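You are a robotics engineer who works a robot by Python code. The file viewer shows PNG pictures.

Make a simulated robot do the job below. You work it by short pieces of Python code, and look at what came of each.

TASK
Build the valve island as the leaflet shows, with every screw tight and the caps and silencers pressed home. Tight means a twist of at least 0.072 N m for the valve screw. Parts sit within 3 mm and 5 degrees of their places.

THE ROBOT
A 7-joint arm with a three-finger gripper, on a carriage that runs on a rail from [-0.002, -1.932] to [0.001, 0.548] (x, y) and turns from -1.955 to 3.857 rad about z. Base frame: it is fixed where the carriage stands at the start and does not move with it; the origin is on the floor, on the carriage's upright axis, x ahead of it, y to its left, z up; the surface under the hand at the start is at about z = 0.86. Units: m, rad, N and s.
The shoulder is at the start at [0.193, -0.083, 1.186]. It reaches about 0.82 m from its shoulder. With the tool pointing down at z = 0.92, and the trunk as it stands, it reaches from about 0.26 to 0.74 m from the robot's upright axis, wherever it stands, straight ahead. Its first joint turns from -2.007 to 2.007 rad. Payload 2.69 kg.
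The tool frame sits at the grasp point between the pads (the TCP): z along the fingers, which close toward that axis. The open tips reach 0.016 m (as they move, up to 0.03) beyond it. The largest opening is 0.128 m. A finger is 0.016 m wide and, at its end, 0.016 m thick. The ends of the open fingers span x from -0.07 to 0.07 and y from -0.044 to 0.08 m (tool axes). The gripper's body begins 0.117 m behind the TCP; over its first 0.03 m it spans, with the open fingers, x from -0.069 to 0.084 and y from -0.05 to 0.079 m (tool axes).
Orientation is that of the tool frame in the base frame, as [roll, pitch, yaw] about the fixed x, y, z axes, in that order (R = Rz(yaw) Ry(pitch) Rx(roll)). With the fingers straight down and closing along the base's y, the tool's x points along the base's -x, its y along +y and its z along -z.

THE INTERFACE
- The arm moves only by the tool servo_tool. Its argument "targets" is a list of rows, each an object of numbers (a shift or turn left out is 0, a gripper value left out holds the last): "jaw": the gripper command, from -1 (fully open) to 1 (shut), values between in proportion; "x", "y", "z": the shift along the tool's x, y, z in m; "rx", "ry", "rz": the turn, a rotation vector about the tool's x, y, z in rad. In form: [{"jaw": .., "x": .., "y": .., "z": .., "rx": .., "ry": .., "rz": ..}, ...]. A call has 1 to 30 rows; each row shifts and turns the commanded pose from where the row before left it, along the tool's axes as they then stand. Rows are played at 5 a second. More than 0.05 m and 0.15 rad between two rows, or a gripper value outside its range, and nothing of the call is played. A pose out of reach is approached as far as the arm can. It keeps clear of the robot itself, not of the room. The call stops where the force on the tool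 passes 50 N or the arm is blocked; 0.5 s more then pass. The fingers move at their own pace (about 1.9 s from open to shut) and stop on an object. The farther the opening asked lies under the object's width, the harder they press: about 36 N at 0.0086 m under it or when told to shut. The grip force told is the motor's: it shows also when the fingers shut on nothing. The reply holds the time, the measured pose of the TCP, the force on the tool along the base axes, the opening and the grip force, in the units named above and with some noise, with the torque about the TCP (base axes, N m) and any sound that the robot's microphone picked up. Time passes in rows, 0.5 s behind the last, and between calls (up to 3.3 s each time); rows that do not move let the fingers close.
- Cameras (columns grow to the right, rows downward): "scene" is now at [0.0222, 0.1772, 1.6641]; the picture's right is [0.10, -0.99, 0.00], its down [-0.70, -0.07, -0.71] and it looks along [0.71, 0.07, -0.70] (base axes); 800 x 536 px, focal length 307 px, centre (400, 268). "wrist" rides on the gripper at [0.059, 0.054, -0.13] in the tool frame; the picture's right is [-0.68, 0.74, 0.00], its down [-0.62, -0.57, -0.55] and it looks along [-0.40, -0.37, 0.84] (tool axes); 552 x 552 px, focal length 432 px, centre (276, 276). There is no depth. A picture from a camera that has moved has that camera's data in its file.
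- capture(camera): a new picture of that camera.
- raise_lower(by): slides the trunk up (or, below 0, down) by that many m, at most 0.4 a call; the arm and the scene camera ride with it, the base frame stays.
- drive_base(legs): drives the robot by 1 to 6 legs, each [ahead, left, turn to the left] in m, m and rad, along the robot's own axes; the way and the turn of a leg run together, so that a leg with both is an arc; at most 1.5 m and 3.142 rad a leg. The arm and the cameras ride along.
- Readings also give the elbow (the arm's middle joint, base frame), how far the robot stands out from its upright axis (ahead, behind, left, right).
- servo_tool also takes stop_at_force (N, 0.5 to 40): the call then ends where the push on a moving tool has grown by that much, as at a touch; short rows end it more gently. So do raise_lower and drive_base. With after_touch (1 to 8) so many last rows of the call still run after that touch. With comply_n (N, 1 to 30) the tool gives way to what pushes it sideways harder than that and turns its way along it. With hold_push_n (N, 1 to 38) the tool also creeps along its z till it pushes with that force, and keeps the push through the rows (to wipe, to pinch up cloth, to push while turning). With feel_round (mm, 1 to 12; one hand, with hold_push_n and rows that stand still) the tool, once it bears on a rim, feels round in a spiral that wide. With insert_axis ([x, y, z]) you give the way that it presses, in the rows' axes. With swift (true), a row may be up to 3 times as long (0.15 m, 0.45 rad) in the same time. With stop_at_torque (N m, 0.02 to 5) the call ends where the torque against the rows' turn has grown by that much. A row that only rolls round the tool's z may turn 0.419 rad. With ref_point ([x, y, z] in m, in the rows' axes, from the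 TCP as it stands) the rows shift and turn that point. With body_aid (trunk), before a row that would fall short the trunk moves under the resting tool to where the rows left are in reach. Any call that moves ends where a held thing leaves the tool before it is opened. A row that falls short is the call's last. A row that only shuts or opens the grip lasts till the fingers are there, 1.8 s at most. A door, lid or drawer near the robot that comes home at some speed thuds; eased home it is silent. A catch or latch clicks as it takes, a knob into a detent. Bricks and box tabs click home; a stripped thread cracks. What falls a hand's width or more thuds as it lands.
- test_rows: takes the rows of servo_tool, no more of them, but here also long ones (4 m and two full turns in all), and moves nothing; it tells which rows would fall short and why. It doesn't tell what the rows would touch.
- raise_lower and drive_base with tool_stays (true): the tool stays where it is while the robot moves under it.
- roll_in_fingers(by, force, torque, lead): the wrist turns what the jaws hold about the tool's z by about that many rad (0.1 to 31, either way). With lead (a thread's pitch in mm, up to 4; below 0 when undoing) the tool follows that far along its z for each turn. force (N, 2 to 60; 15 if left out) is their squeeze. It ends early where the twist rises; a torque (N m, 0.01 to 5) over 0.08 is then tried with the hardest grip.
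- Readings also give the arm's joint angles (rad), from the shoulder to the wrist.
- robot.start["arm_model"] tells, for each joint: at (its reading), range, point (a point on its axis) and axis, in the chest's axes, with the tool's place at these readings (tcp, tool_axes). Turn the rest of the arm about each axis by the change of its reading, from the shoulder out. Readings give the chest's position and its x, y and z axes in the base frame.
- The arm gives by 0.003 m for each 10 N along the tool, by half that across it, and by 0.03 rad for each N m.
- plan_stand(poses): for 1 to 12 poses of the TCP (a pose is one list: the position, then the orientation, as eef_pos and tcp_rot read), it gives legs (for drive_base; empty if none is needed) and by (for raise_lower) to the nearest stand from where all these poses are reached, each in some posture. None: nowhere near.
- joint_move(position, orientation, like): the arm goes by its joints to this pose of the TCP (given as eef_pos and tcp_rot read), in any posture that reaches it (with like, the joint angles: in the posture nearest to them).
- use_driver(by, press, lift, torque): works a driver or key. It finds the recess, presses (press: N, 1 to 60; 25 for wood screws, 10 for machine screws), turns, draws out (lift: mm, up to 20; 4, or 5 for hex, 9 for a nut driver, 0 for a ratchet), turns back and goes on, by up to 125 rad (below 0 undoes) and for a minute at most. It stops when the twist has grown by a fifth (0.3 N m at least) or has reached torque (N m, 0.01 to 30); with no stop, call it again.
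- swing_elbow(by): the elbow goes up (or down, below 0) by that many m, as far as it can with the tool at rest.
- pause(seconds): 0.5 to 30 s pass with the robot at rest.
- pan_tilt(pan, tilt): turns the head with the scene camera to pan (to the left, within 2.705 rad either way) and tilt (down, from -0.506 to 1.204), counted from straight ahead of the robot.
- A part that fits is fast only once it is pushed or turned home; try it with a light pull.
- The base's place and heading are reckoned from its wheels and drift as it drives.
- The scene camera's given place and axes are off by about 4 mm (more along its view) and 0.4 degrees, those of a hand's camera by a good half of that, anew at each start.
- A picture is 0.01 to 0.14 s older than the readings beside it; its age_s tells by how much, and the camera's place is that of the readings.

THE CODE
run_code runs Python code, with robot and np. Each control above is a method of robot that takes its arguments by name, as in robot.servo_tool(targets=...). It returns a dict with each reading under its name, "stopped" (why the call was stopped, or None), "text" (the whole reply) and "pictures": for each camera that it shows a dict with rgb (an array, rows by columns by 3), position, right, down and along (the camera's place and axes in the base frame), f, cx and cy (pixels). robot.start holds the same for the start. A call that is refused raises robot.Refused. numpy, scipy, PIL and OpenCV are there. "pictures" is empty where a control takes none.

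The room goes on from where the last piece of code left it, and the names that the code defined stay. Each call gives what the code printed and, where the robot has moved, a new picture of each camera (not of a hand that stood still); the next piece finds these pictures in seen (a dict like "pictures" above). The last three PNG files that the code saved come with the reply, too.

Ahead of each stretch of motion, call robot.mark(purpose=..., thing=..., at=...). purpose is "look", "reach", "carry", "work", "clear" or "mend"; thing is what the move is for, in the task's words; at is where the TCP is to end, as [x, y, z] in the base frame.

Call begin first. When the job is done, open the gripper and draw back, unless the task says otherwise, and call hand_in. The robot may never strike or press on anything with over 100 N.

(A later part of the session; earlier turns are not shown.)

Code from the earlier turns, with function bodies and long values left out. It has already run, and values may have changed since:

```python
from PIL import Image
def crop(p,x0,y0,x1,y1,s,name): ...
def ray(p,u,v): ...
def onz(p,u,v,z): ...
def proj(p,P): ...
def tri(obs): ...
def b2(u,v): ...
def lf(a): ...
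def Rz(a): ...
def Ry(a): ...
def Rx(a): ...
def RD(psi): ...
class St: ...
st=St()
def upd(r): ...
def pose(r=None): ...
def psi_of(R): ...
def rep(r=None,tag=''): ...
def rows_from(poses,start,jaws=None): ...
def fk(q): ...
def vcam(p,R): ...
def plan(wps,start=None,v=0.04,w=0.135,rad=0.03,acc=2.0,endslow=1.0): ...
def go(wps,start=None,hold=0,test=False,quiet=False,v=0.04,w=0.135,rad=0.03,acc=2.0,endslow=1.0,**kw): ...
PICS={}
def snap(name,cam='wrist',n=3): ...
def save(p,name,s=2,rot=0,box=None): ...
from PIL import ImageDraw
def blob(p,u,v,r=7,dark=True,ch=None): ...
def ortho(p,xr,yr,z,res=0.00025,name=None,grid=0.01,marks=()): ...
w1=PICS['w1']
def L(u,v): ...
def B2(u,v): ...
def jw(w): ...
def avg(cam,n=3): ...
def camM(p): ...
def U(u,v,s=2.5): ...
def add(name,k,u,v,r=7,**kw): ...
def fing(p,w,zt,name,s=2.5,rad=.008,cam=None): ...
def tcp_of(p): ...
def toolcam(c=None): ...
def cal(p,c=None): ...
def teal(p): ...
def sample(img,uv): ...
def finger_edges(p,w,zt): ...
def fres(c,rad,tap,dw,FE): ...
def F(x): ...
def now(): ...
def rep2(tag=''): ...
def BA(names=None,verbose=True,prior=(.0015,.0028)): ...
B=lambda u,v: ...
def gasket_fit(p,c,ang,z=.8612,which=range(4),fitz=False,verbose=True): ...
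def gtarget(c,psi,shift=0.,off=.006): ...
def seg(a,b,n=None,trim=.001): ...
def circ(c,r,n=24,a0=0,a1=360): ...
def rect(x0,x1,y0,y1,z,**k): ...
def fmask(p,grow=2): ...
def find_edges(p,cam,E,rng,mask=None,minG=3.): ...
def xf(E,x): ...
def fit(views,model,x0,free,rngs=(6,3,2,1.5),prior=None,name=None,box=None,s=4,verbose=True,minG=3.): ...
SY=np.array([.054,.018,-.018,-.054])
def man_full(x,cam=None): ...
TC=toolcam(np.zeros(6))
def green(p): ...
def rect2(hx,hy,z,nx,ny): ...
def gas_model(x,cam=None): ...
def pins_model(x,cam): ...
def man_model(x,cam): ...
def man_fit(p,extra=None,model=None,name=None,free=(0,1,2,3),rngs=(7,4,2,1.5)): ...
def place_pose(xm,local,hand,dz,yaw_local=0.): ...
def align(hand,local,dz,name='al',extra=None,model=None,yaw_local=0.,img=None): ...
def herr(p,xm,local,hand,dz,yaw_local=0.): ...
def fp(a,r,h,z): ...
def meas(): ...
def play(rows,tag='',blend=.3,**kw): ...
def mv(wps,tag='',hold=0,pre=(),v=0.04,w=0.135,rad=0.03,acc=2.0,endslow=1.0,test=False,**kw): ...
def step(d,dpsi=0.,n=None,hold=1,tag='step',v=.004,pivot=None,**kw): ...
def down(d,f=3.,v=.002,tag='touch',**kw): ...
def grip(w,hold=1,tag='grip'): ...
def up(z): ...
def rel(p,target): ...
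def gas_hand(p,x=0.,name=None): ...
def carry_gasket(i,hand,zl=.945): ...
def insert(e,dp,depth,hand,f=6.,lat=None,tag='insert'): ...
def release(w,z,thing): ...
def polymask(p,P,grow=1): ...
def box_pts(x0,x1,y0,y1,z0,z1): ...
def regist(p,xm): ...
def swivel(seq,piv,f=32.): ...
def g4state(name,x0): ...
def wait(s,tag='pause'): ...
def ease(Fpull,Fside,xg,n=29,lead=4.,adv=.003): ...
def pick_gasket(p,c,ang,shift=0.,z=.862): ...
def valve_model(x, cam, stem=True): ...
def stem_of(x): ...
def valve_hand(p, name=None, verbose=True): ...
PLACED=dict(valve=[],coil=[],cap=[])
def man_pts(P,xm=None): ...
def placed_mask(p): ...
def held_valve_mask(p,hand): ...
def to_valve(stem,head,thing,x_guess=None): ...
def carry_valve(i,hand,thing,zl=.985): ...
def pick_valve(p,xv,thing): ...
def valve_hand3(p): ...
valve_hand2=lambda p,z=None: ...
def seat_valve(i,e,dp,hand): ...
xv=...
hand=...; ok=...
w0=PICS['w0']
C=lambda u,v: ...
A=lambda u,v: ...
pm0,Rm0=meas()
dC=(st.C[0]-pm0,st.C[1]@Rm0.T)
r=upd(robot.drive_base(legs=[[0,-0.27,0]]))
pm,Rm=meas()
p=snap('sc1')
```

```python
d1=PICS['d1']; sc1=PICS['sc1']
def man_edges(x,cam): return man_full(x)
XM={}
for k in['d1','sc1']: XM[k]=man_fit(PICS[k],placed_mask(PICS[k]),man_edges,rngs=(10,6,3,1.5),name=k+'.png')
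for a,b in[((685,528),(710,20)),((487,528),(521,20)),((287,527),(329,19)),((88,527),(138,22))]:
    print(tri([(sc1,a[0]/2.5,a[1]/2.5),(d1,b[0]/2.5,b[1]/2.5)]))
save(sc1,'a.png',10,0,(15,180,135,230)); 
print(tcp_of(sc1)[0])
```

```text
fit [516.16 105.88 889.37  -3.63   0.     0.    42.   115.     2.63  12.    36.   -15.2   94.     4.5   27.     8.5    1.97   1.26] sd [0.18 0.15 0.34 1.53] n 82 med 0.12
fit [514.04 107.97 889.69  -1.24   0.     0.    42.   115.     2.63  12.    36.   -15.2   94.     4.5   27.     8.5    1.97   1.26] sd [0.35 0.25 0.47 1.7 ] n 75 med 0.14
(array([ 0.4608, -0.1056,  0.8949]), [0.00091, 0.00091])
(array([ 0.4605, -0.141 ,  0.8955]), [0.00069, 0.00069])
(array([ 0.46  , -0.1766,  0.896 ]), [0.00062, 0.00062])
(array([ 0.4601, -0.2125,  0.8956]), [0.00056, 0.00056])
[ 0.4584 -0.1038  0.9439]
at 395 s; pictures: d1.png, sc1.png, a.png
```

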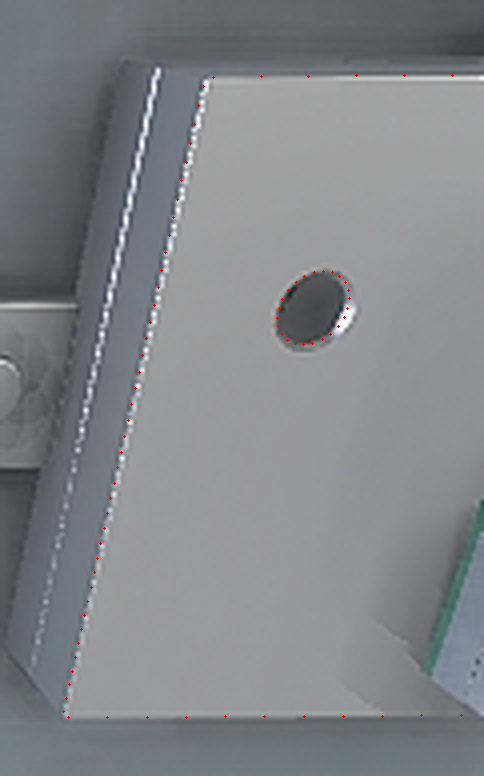

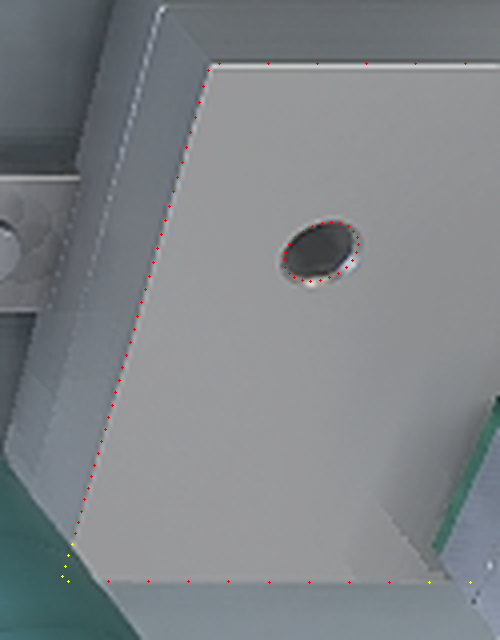

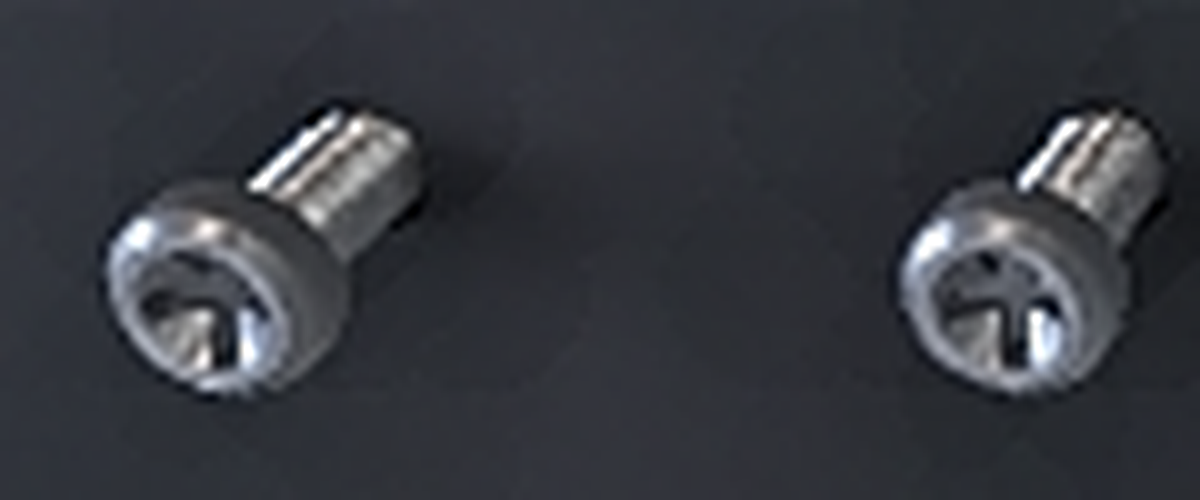

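```python
def tip_model(x,cam):
    r0,zt=x[0],x[1]; out=[]
    for a in(90,330):
        c=r0*np.array([np.cos(np.radians(a)),np.sin(np.radians(a))])+x[2:4]; d=TC['position'][:2]-c; az=np.degrees(np.arctan2(d[1],d[0])); n=np.array([-d[1],d[0],0])/np.linalg.norm(d)
        out+=[circ((c[0],c[1],zt),x[4],20,az-60,az+60)]
    return np.vstack(out)
for k in['g3a','g2a','h1','v4a','sc1','d1','vc','hv0']:
    p=PICS[k]; w=p['w']; x=fit([(p,TC,None)],tip_model,[w/2+.008,.028,0,0,.0078],[0,1],rngs=(5,3,2),verbose=False); print(k,w,'r-w/2 %.2f zt %.2f'%((x[0]-w/2)*1000,x[1]*1000))
def screws_model(x,cam):
    x0,y0,zt,pit,rh,hh,rt,zb=x[:8]; out=[]
    for i in range(4):
        c=np.array([x0+x[8]*i,y0-pit*i,zt]); d=cam['position'][:2]-c[:2]; az=np.degrees(np.arctan2(d[1],d[0])); n=np.array([-d[1],d[0],0])/np.linalg.norm(d)
        out+=[circ(c-[0,0,hh],rh,14,az-85,az-40),circ(c-[0,0,hh],rh,14,az+40,az+85),circ(c-[0,0,.0012],rh*.98,20,az+100,az+260),circ([c[0],c[1],zb],.0025,10,az-70,az+70)]
    return np.vstack(out)
x=fit([(sc1,sc1,fmask(sc1,1))],screws_model,[.4595,-.1045,.8985,.035,.00475,.0037,.003,.882,0],[0,1,2,4,5,7,8],rngs=(4,2,1.5),name='a.png',s=6)
```

```text
g3a 0.0445 r-w/2 8.08 zt 29.28
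g2a 0.0396 r-w/2 8.10 zt 29.27
h1 0.0317 r-w/2 7.62 zt 28.76
v4a 0.0288 r-w/2 7.96 zt 28.91
sc1 0.0221 r-w/2 7.95 zt 28.57
d1 0.0194 r-w/2 7.98 zt 28.07
vc 0.0083 r-w/2 7.66 zt 26.85
hv0 0.0083 r-w/2 7.65 zt 26.84
fit [ 458.81 -104.55  899.81   35.      4.51    4.32    3.    883.13   -0.08] sd [0.06 0.04 0.14 0.04 0.22 0.16 0.02] n 221 med 0.12
at 395 s; pictures: a.png
```

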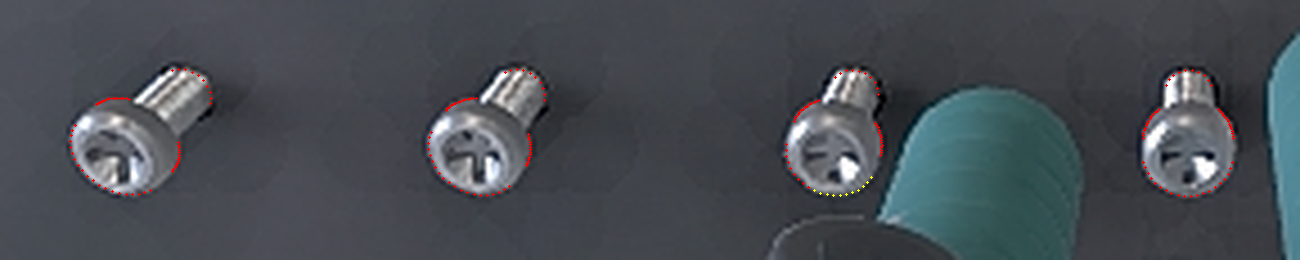

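```python
SCR=x.copy()
T=rel(sc1,[x[0],x[1],.9233]); robot.mark(purpose='reach',thing='screw',at=list(T))
mv([(T,RD(42.6))],v=.012,hold=1)
p=snap('sc1b'); grip(0,hold=1); p2=snap('sc1c')
W=Image.new('RGB',(1280,800)); 
for j,q in enumerate([p,p2]): W.paste(Image.fromarray(q['rgb'][170:270,235:315]).resize((640,800),Image.LANCZOS),(640*j,0))
W.save('a.png')
def hole_of(i,dz=.0277,xm=None): return man_pts([[-.012,SY[i],dz]],xm)[0]
if .008<st.r['gripper_width']<.0105:
    H=hole_of(3); robot.mark(purpose='carry',thing='screw',at=[H[0],H[1],.955])
    mv([(up(.955),RD(42.6)),(up(.997),RD(42.6)),([H[0],H[1],.997],RD(42.6)),([H[0],H[1],.988],RD(42.6))],rad=.02,hold=2,endslow=1.5)
    p=snap('sh4',n=4); save(p,'b.png',6,0,(160,100,390,290))
```

```text
t 396.4 P [ 0.4593 -0.1036  0.9248] psi 42.45 z [-0.0013 -0.0005] dC [-0.1  1.3  0.5] F [-0.4 -0.9  0.3] w 0.0221 g 0.1 q7 -0.763  
grip t 397.6 P [ 0.4595 -0.1039  0.9248] psi 42.45 z [-0.0009 -0.0007] dC [0.  0.7 0.4] F [ 0.45 -0.13 -0.21] w 0.0084 g 35.4 q7 -0.761  
 t 399.9 P [0.5041 0.0538 0.9868] psi 42.49 z [-0.0005 -0.0015] dC [ 0.5  0.5 -0.9] F [ 0.29 -0.11 -0.08] w 0.0084 g 35.1 q7 -0.511
at 400 s; pictures: scene, wrist, a.png, b.png
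```

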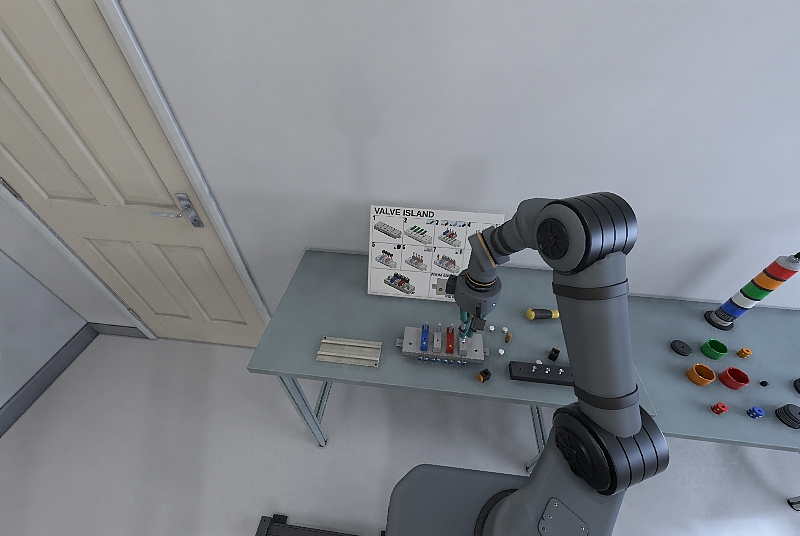

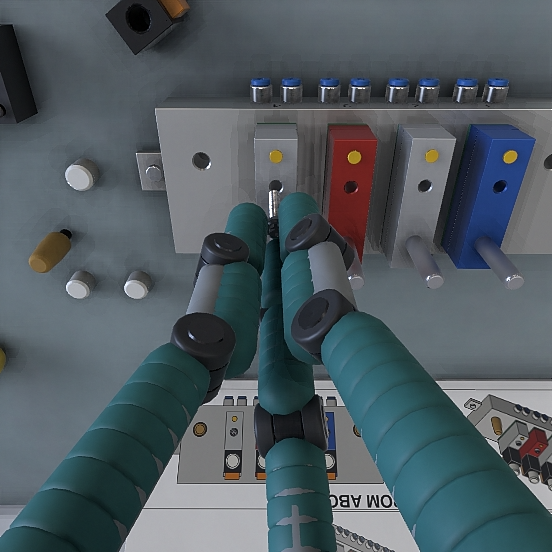

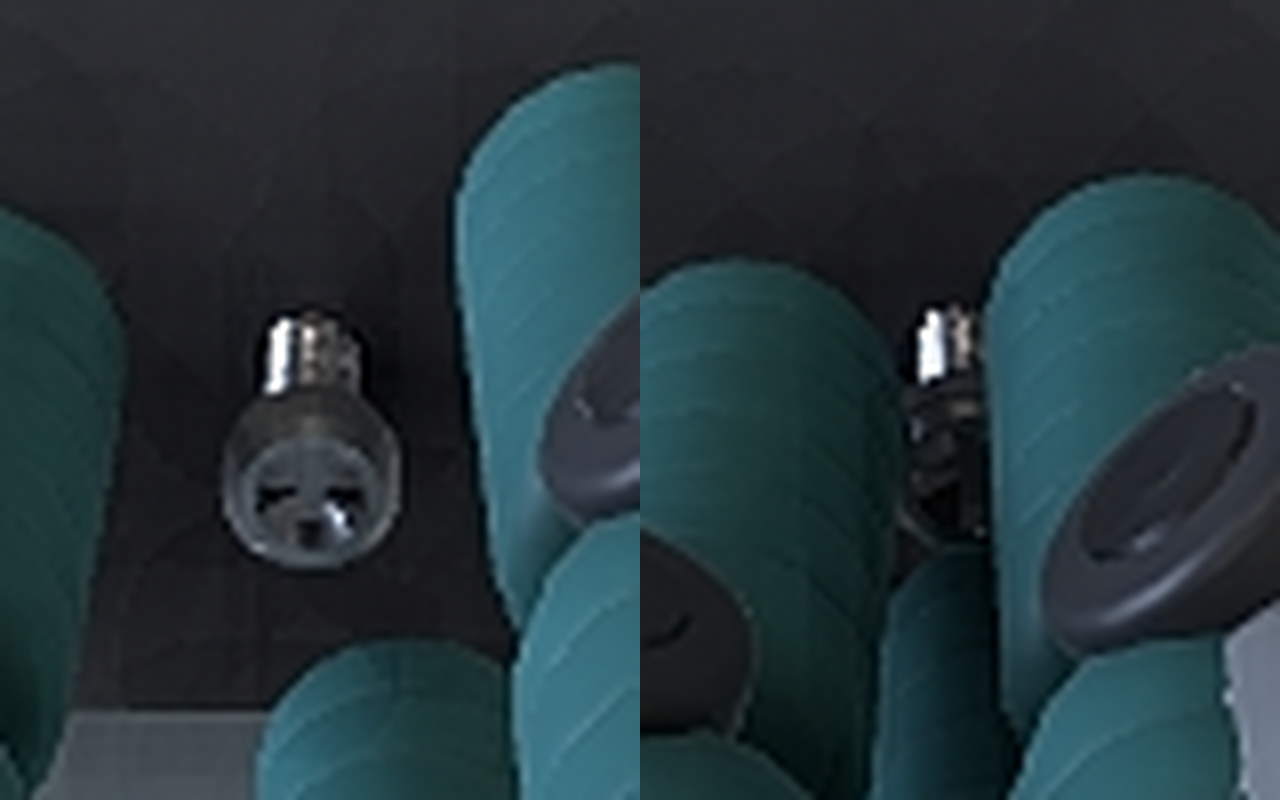

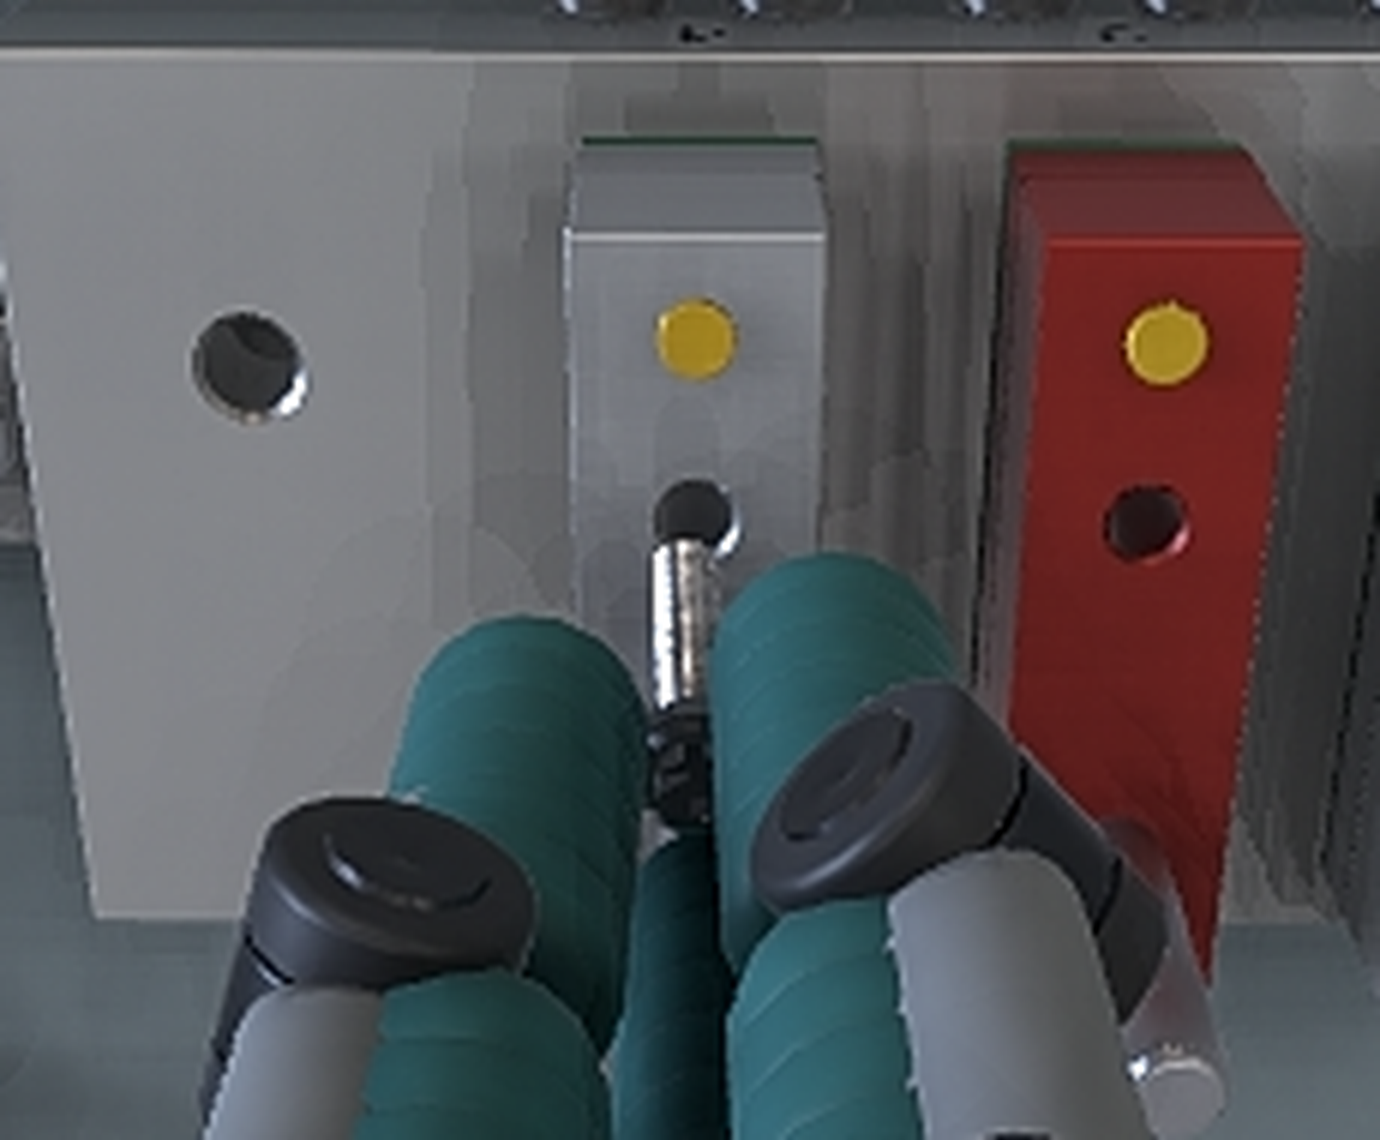

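```python
p=snap('sh4b','wrist',4)
save(p,'a.png',2)
print(tcp_of(p), meas(), TC)
```

```text
(array([0.5045, 0.0538, 0.9867]), array([[-0.7375, -0.6753, -0.0006],
       [-0.6753,  0.7375, -0.0005],
       [ 0.0008,  0.    , -1.    ]])) (array([0.5041, 0.0538, 0.9868]), array([[-0.7375, -0.6754, -0.0005],
       [-0.6754,  0.7375, -0.0015],
       [ 0.0014, -0.0008, -1.    ]])) {'position': array([ 0.0589,  0.0541, -0.13  ]), 'right': array([-0.6765,  0.7365,  0.    ]), 'down': array([-0.6157, -0.5656, -0.5486]), 'along': array([-0.404 , -0.3711,  0.8361]), 'f': 432.0, 'cx': 276.0, 'cy': 276.0}
at 400 s; pictures: a.png
```

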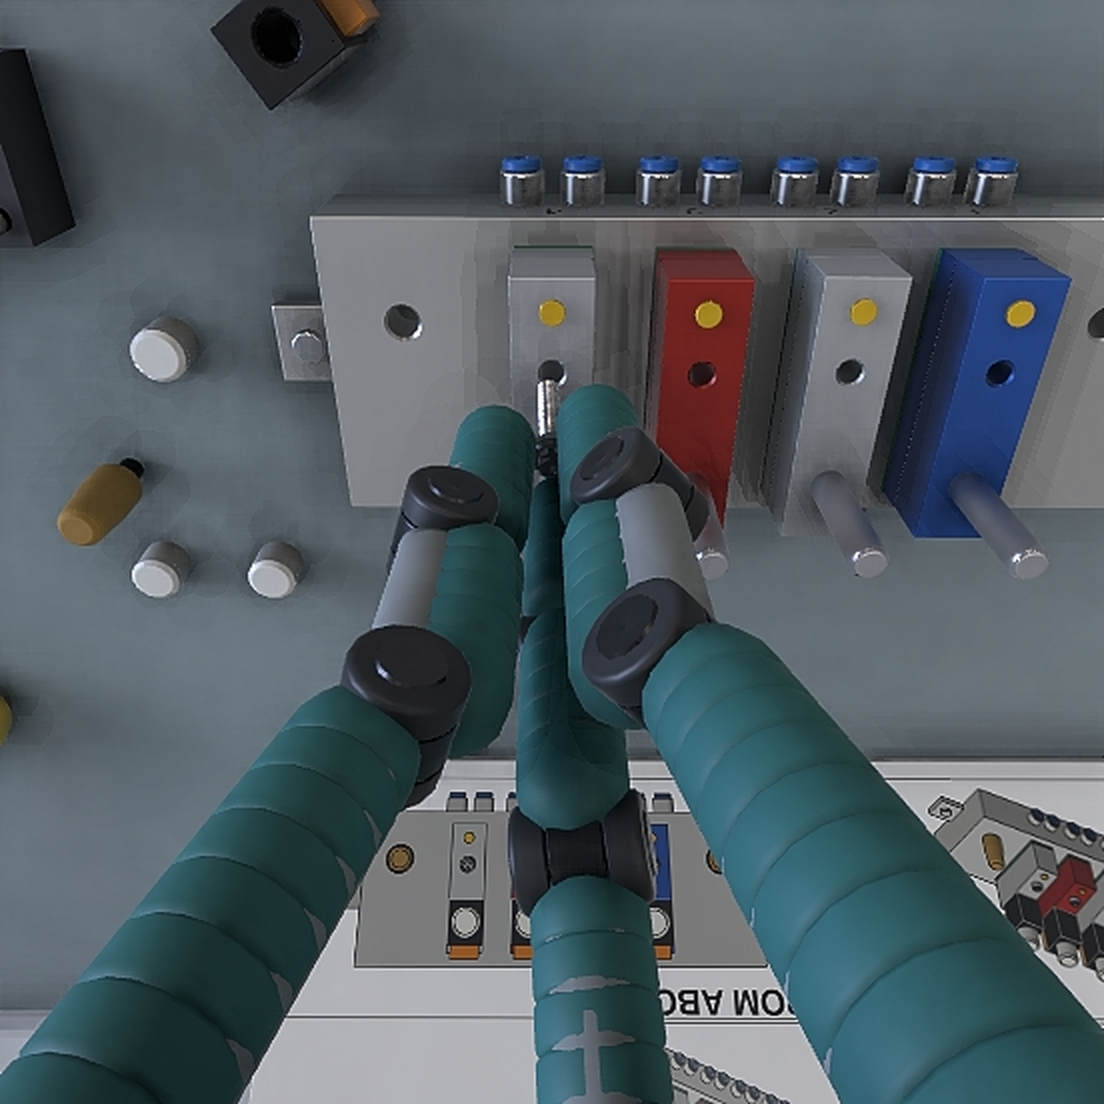

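```python
p=PICS['sh4b']
box=(245,160,305,250)
im=Image.fromarray((255*(p['rgb'][box[1]:box[3],box[0]:box[2]]/255.)**.7).astype(np.uint8)).resize((720,1080),Image.BICUBIC)
D=ImageDraw.Draw(im)
for z in [.024,.028,.05,.055,.06,.062,.065]:
    u=(proj(TC,[0,0,z])-box[:2])*12; D.ellipse([u[0]-3,u[1]-3,u[0]+3,u[1]+3],fill=(255,0,0)); D.text((u[0]+40,u[1]),str(z),fill=(255,255,0))
im.save('a.png')
xm=man_fit(p,placed_mask(p),name='b.png')
t,R=tcp_of(p)
for i in range(4):
    h=hole_of(i,xm=xm); print(i,h,proj(p,h))
for uv in [(276,187),(351,187),(424,186),(500,186)]:
    b=blob(p,*uv,r=9); print(b,onz(p,b[0],b[1],xm[2]+.0277))
for uv in [(276,157),(354,157),(431,156),(510,156)]:
    b=blob(p,*uv,r=10,dark=False,ch=[.5,.5,-1]); print(b,onz(p,b[0],b[1],xm[2]+.0287))
```

```text
fit [515.2  107.82 889.65  -3.77   0.     0.    42.   115.     2.63  12.    36.   -15.2   94.     4.5   27.     8.5    1.97   1.26] sd [0.05 0.04 0.12 0.49] n 115 med 0.15
0 [0.5034 0.1619 0.9173] [498.5841 186.5014]
1 [0.5033 0.1259 0.9173] [424.4719 186.3296]
2 [0.5031 0.0899 0.9173] [350.3401 186.1578]
3 [0.503  0.0539 0.9173] [276.1888 185.986 ]
(np.float64(275.56291701597894), np.float64(185.75091721274504), np.float64(12.249490186946757)) [0.5029 0.0536 0.9173]
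(np.float64(350.37512292059324), np.float64(187.12103581086618), np.float64(12.215489022019932)) [0.5036 0.0899 0.9173]
(np.float64(424.4076235587031), np.float64(185.87274658260964), np.float64(12.397209544610133)) [0.503  0.1258 0.9173]
(np.float64(499.52659471462323), np.float64(186.4781432757975), np.float64(12.44289069623925)) [0.5034 0.1623 0.9173]
(np.float64(276.0594529545201), np.float64(156.5729690066434), np.float64(13.169907237233497)) [0.4882 0.0538 0.9183]
(np.float64(354.37107259224354), np.float64(157.40809785304083), np.float64(13.52365001125916)) [0.4887 0.0903 0.9183]
(np.float64(431.83877192125436), np.float64(156.1166772507449), np.float64(13.422714443932918)) [0.4881 0.1262 0.9183]
(np.float64(510.17663503856323), np.float64(156.84738360234022), np.float64(13.88771815653676)) [0.4885 0.1626 0.9183]
at 400 s; pictures: a.png, b.png
```

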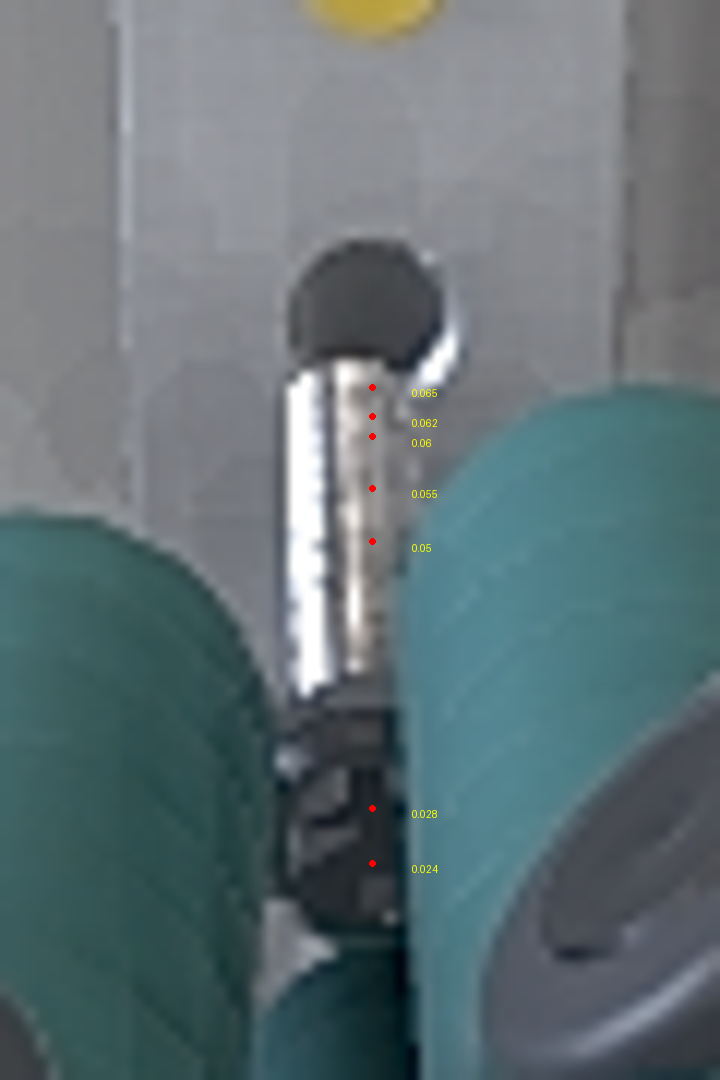

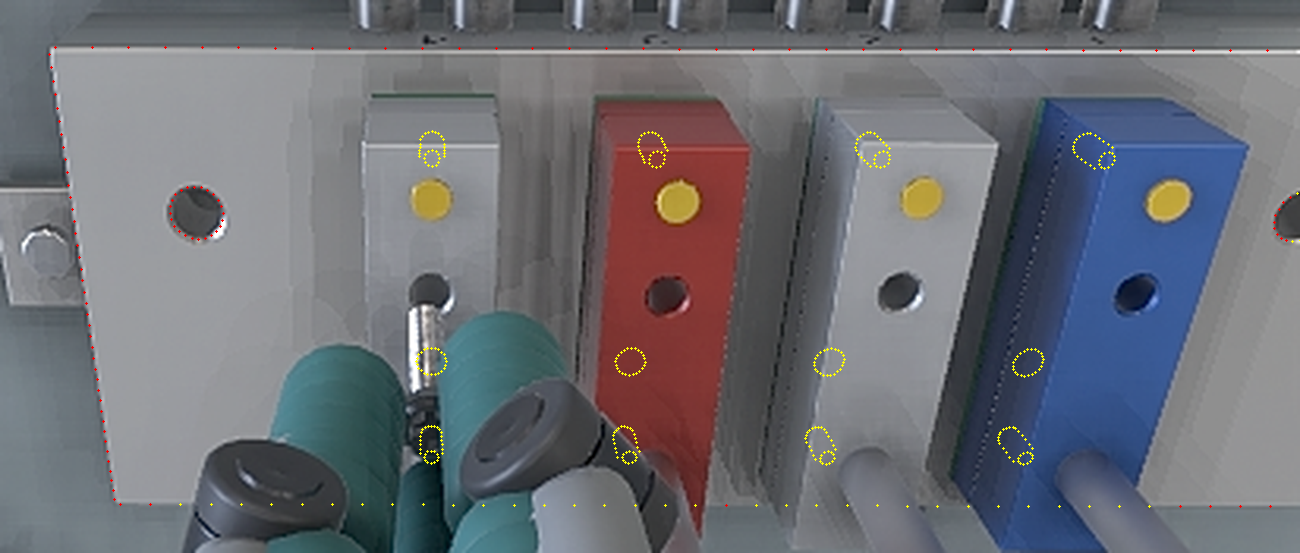

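```python
robot.mark(purpose='carry',thing='screw',at=[0.503,0.0548,0.952])
r=insert([-0.0013,0.0011,0],0,0.012,[0,0,.063],f=3.)
p=snap('si1'); save(p,'a.png',6,box=(216,130,336,270))
```

```text
insert t 401.4 P [0.501  0.0545 0.9757] psi 42.44 z [ 0.0004 -0.0012] dC [-0.9  0.1  0. ] F [0.  0.  0.1] w 0.0084 g 36.2 q7 -0.49
at 401 s; pictures: scene, wrist, a.png
```

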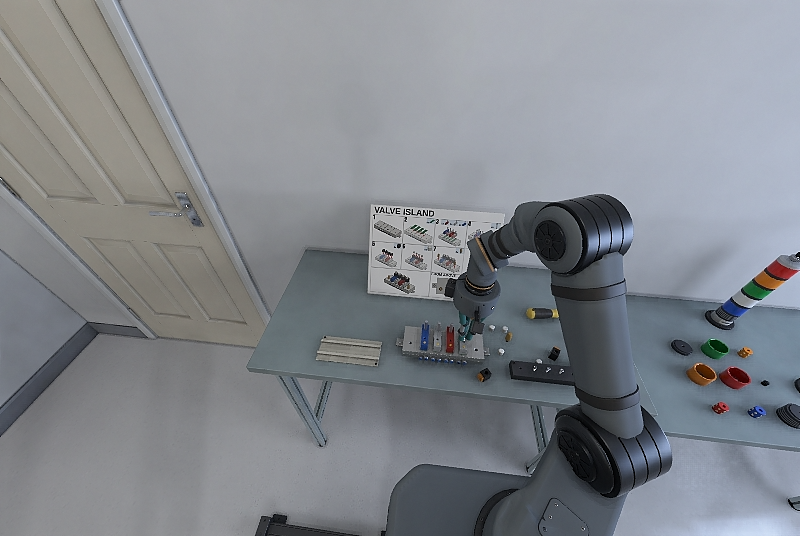

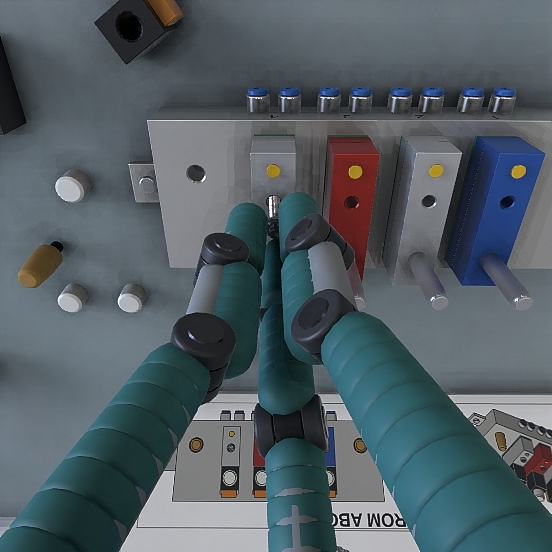

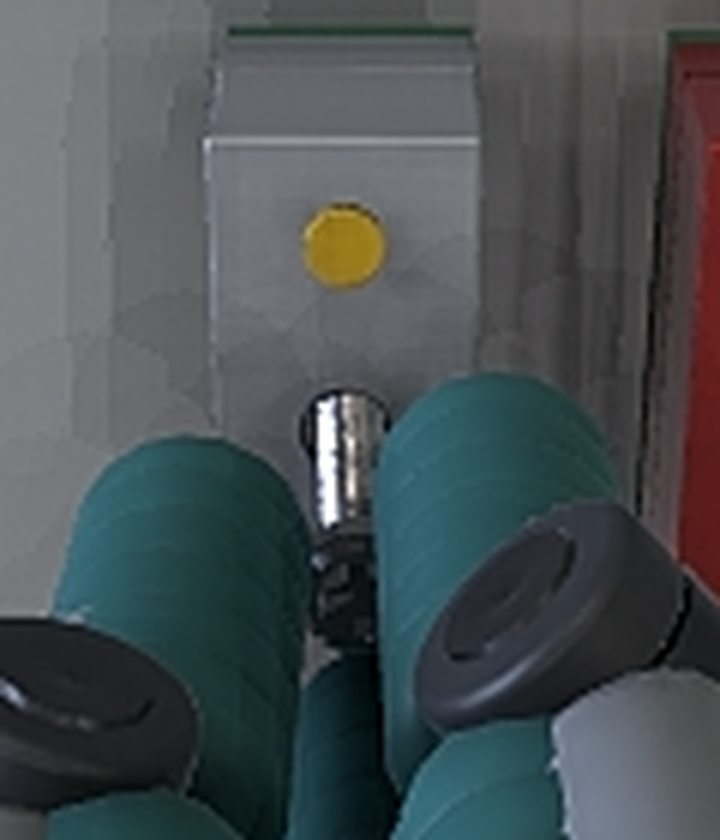

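```python
r=insert([0.0007,0,-0.002],0,0.026,[0,0,.063],f=4.)
p=snap('si2'); save(p,'a.png',6,box=(216,160,336,300))
print(r['text'])
```

```text
insert t 404.1 P [0.5036 0.0537 0.9497] psi 42.38 z [-0.0011 -0.0005] dC [ 1.1 -0.7  0. ] F [ 1.4 -2.7  2.2] w 0.0084 g 35.9 q7 -0.468 STOP: stopped in row 10: the force on the tool changed by as much as was asked; the commanded pose now lies on the row's line, as far along as the tool got 
clock: 404.1
eef_pos: [0.5032, 0.0536, 0.9501]
tcp_rot: [3.141, -0.002, -2.402]
wrist_force: [1.4, -2.7, 2.2]
torque: [-0.03, -0.02, -0.03]
gripper_width: 0.0084
grasp_force: 35.9
joint angles: [0.663, -1.087, 0.649, 1.955, -0.162, 0.627, -0.468]
elbow: [0.3694, -0.008, 1.4098]
joints allow a turn about the tool's z of: [3.491, -2.443]
trunk travel left (down, up): [-0.821, 0.169]
robot x, y, heading: [0.0005, -0.0002, 0.005]
stands out: [0.574, 0.218, 0.756, 2.146]
chest position: [-0.0011, 0.0027, 1.2033]
chest axes: [[1.0, 0.0076, 0.0], [-0.0076, 1.0, 0.0003], [0.0, -0.0003, 1.0]]
head pan, tilt: [0.103, 0.777]
stopped in row 10: the force on the tool changed by as much as was asked; the commanded pose now lies on the row's line, as far along as the tool got
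at 404 s; pictures: scene, wrist, a.png
```

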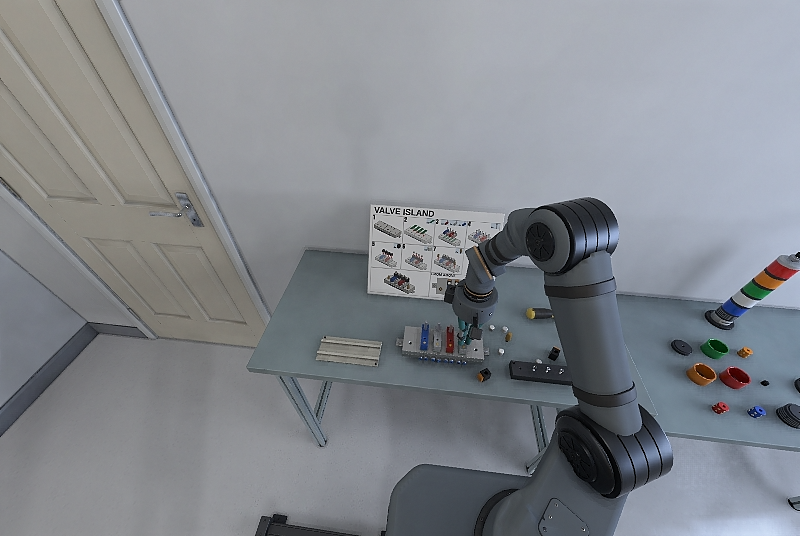

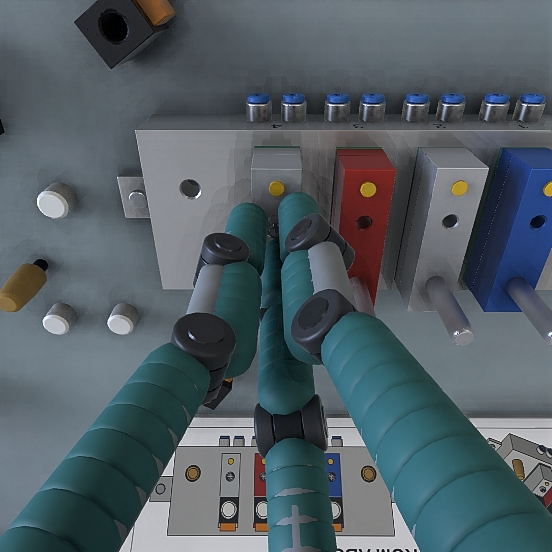

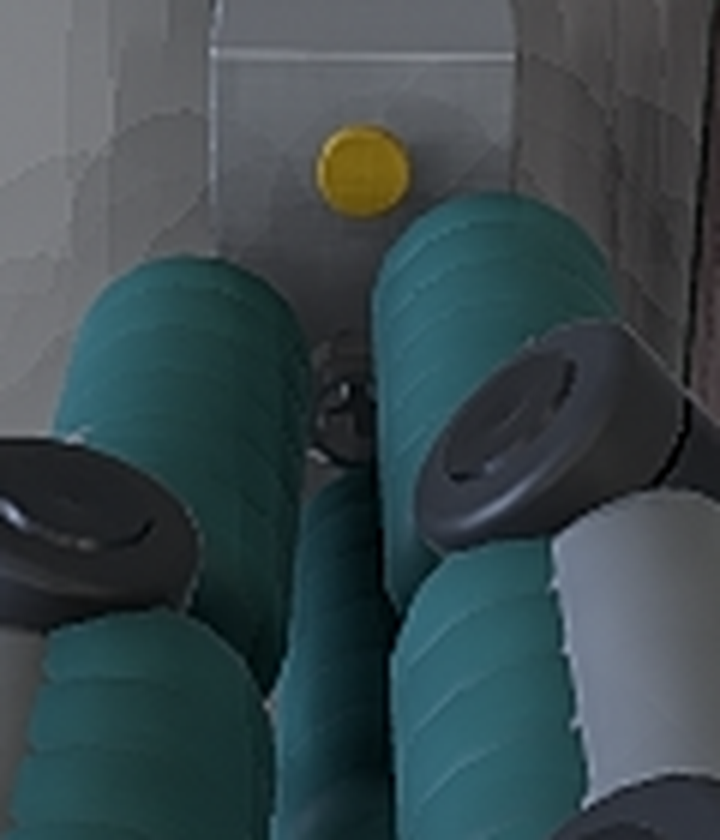

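```python
for l in st.log[-8:]: print(l['clock'],l['wrist_force'],l.get('mean force'),l['torque'],l['eef_pos'],l['gripper_width'])
r=upd(robot.pause(seconds=0.6)); print(r['text'])
p=PICS['si2']
xm=man_fit(p,placed_mask(p),name='b.png'); t,R=tcp_of(p); print(t, R.T@(hole_of(3,xm=xm)-t), hole_of(3,xm=xm))
save(p,'a.png',3,box=(150,150,450,450))
```

```text
391.0 [0.1, 0.7, -0.7] None [-0.01, -0.01, 0.0] [0.5333, 0.164, 1.0021] 0.0194
393.3 [-0.6, 0.0, 0.1] None [0.03, 0.03, 0.02] [0.5334, -0.1096, 1.0018] 0.0194
395.1 [0.2, 0.4, -0.6] None [0.02, -0.01, 0.01] [0.4581, -0.1043, 0.9435] 0.0221
396.4 [-0.4, -0.9, 0.3] None [-0.03, -0.01, 0.02] [0.4587, -0.1041, 0.9245] 0.0221
397.6 [0.2, -0.4, 1.1] [0.45, -0.13, -0.21] [-0.05, 0.01, -0.03] [0.4589, -0.1044, 0.9245] 0.0084
399.9 [0.1, 0.1, -0.7] [0.29, -0.11, -0.08] [0.0, 0.01, 0.03] [0.5037, 0.0537, 0.9869] 0.0084
401.4 [0.0, 0.0, 0.1] None [-0.01, 0.0, 0.01] [0.5004, 0.0554, 0.9757] 0.0084
404.1 [1.4, -2.7, 2.2] None [-0.03, -0.02, -0.03] [0.5032, 0.0536, 0.9501] 0.0084
clock: 404.7
eef_pos: [0.5031, 0.0536, 0.9501]
tcp_rot: [-3.14, 0.0, -2.402]
wrist_force: [2.3, -4.6, 0.2]
mean force: [1.44, -3.51, 0.76]
torque: [-0.1, -0.04, 0.02]
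gripper_width: 0.0084
grasp_force: 35.9
joint angles: [0.663, -1.089, 0.648, 1.958, -0.164, 0.623, -0.463]
elbow: [0.3694, -0.008, 1.4098]
trunk travel left (down, up): [-0.821, 0.169]
robot x, y, heading: [0.0005, -0.0002, 0.005]
stands out: [0.574, 0.218, 0.756, 2.146]
chest position: [-0.0008, 0.0024, 1.2033]
chest axes: [[1.0, 0.0076, -0.0003], [-0.0076, 1.0, 0.0005], [0.0003, -0.0005, 1.0]]
head pan, tilt: [0.103, 0.777]
fit [516.05 107.45 887.76  -2.99   0.     0.    42.   115.     2.63  12.    36.   -15.2   94.     4.5   27.     8.5    1.97   1.26] sd [0.13 0.14 0.47 0.53] n 99 med 0.08
[0.504  0.0537 0.9493] [ 0.0003 -0.0001  0.0338] [0.5039 0.0535 0.9155]
at 405 s; pictures: scene, wrist, b.png, a.png
```

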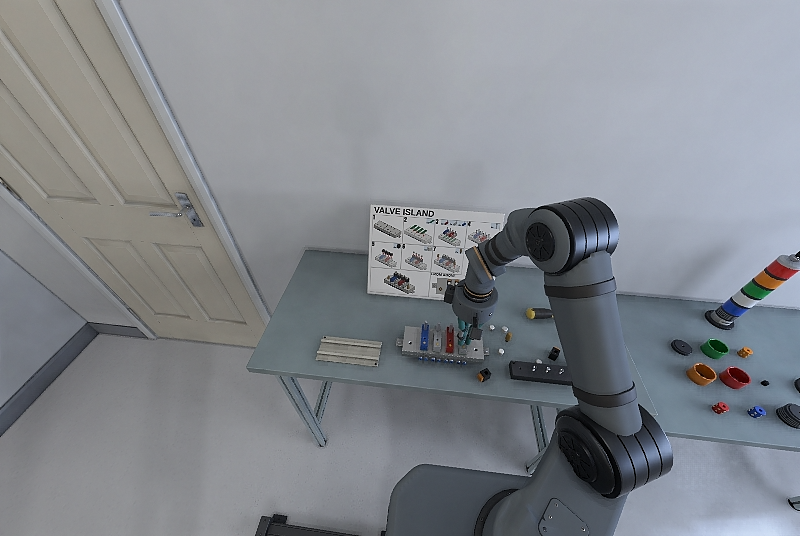

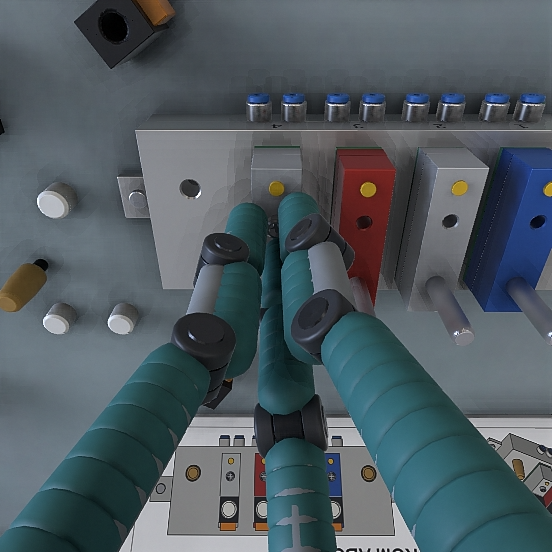

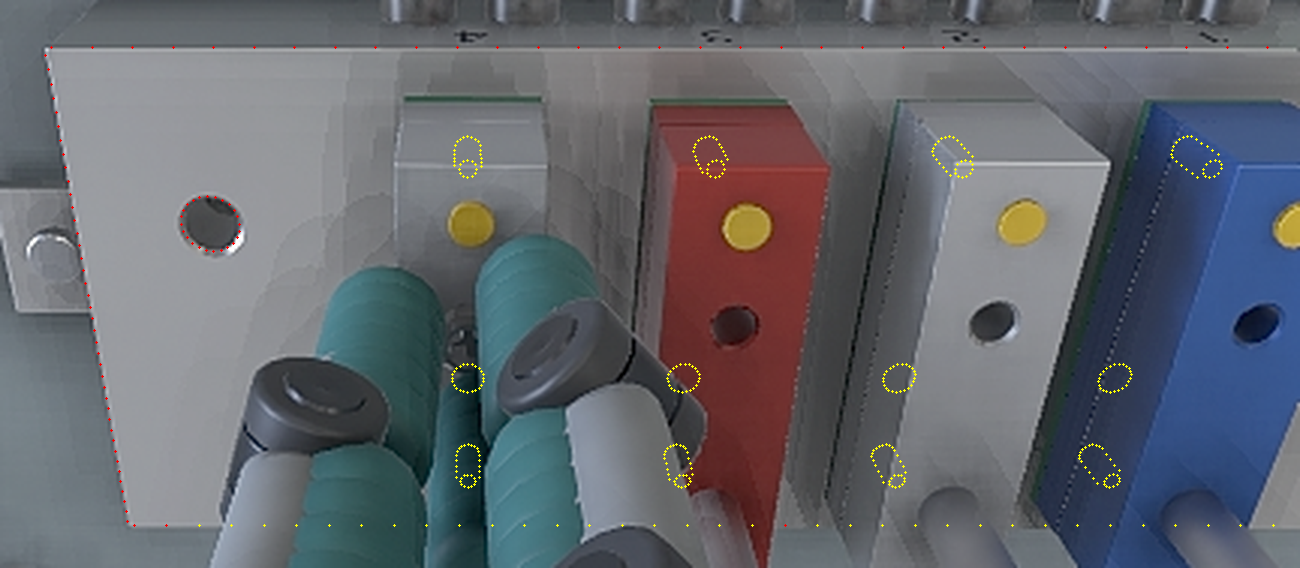

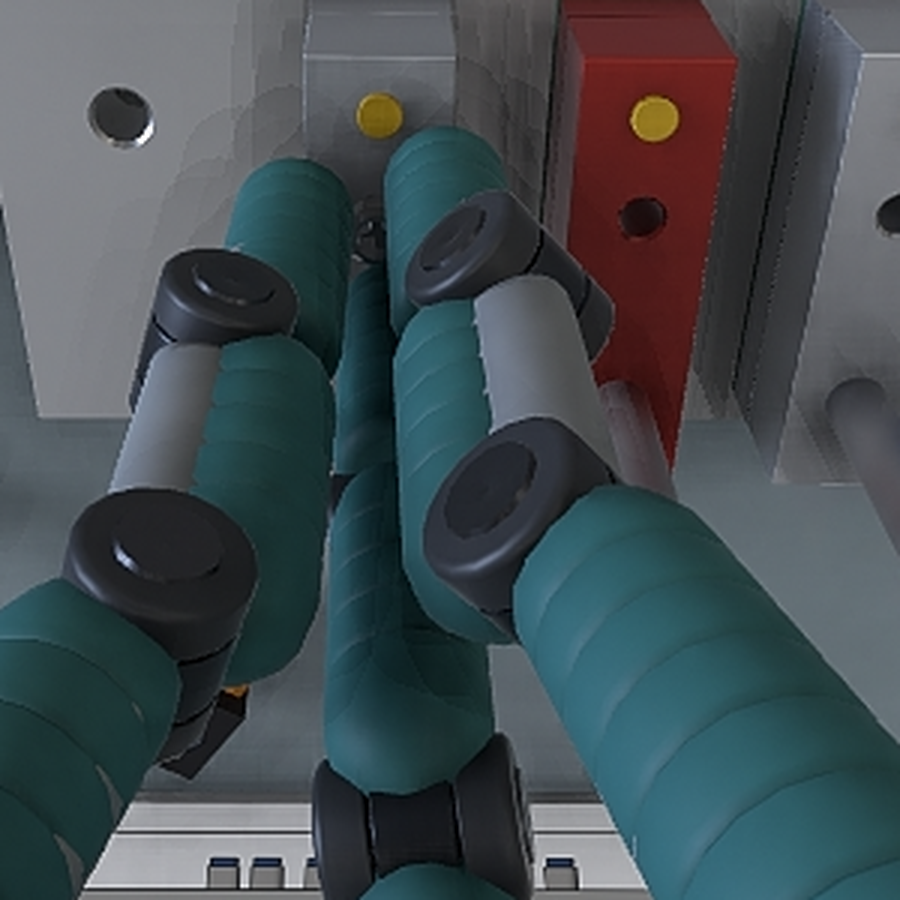

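```python
r=step([0.0006,-0.0012,0],hold=2,tag='ease'); print(r.get('mean force'),r['torque'])
r=down(0.003,f=3.,v=.001)
p=snap('si3'); save(p,'a.png',6,box=(216,160,336,300))
print(r['text'])
```

```text
ease t 405.3 P [0.5036 0.0537 0.9497] psi 42.38 z [-0.0001 -0.0016] dC [0.5 0.5 0. ] F [ 0.69 -2.63  0.75] w 0.0084 g 36.2 q7 -0.466  
[0.69, -2.63, 0.75] [-0.05, -0.08, 0.01]
touch t 406.3 P [0.5036 0.0536 0.9497] psi 42.47 z [-0.0005 -0.0007] dC [0.5 0.4 0. ] F [ 0.6 -0.4  0.2] w 0.0084 g 35.7 q7 -0.471 STOP: stopped in row 3: the force on the tool changed by as much as was asked; the commanded pose now lies on the row's line, as far along as the tool got 
clock: 406.3
eef_pos: [0.5032, 0.0536, 0.9501]
tcp_rot: [-3.141, -0.002, -2.4]
wrist_force: [0.6, -0.4, 0.2]
torque: [-0.01, -0.03, 0.02]
gripper_width: 0.0084
grasp_force: 35.7
joint angles: [0.665, -1.086, 0.648, 1.957, -0.162, 0.625, -0.471]
elbow: [0.3694, -0.008, 1.4098]
joints allow a turn about the tool's z of: [3.491, -2.443]
trunk travel left (down, up): [-0.821, 0.169]
robot x, y, heading: [0.0005, -0.0001, 0.005]
stands out: [0.574, 0.219, 0.756, 2.146]
chest position: [-0.0011, 0.003, 1.2033]
chest axes: [[1.0, 0.0078, 0.0], [-0.0078, 1.0, 0.0001], [0.0, -0.0001, 1.0]]
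head pan, tilt: [0.103, 0.777]
stopped in row 3: the force on the tool changed by as much as was asked; the commanded pose now lies on the row's line, as far along as the tool got
at 406 s; pictures: scene, wrist, a.png
```

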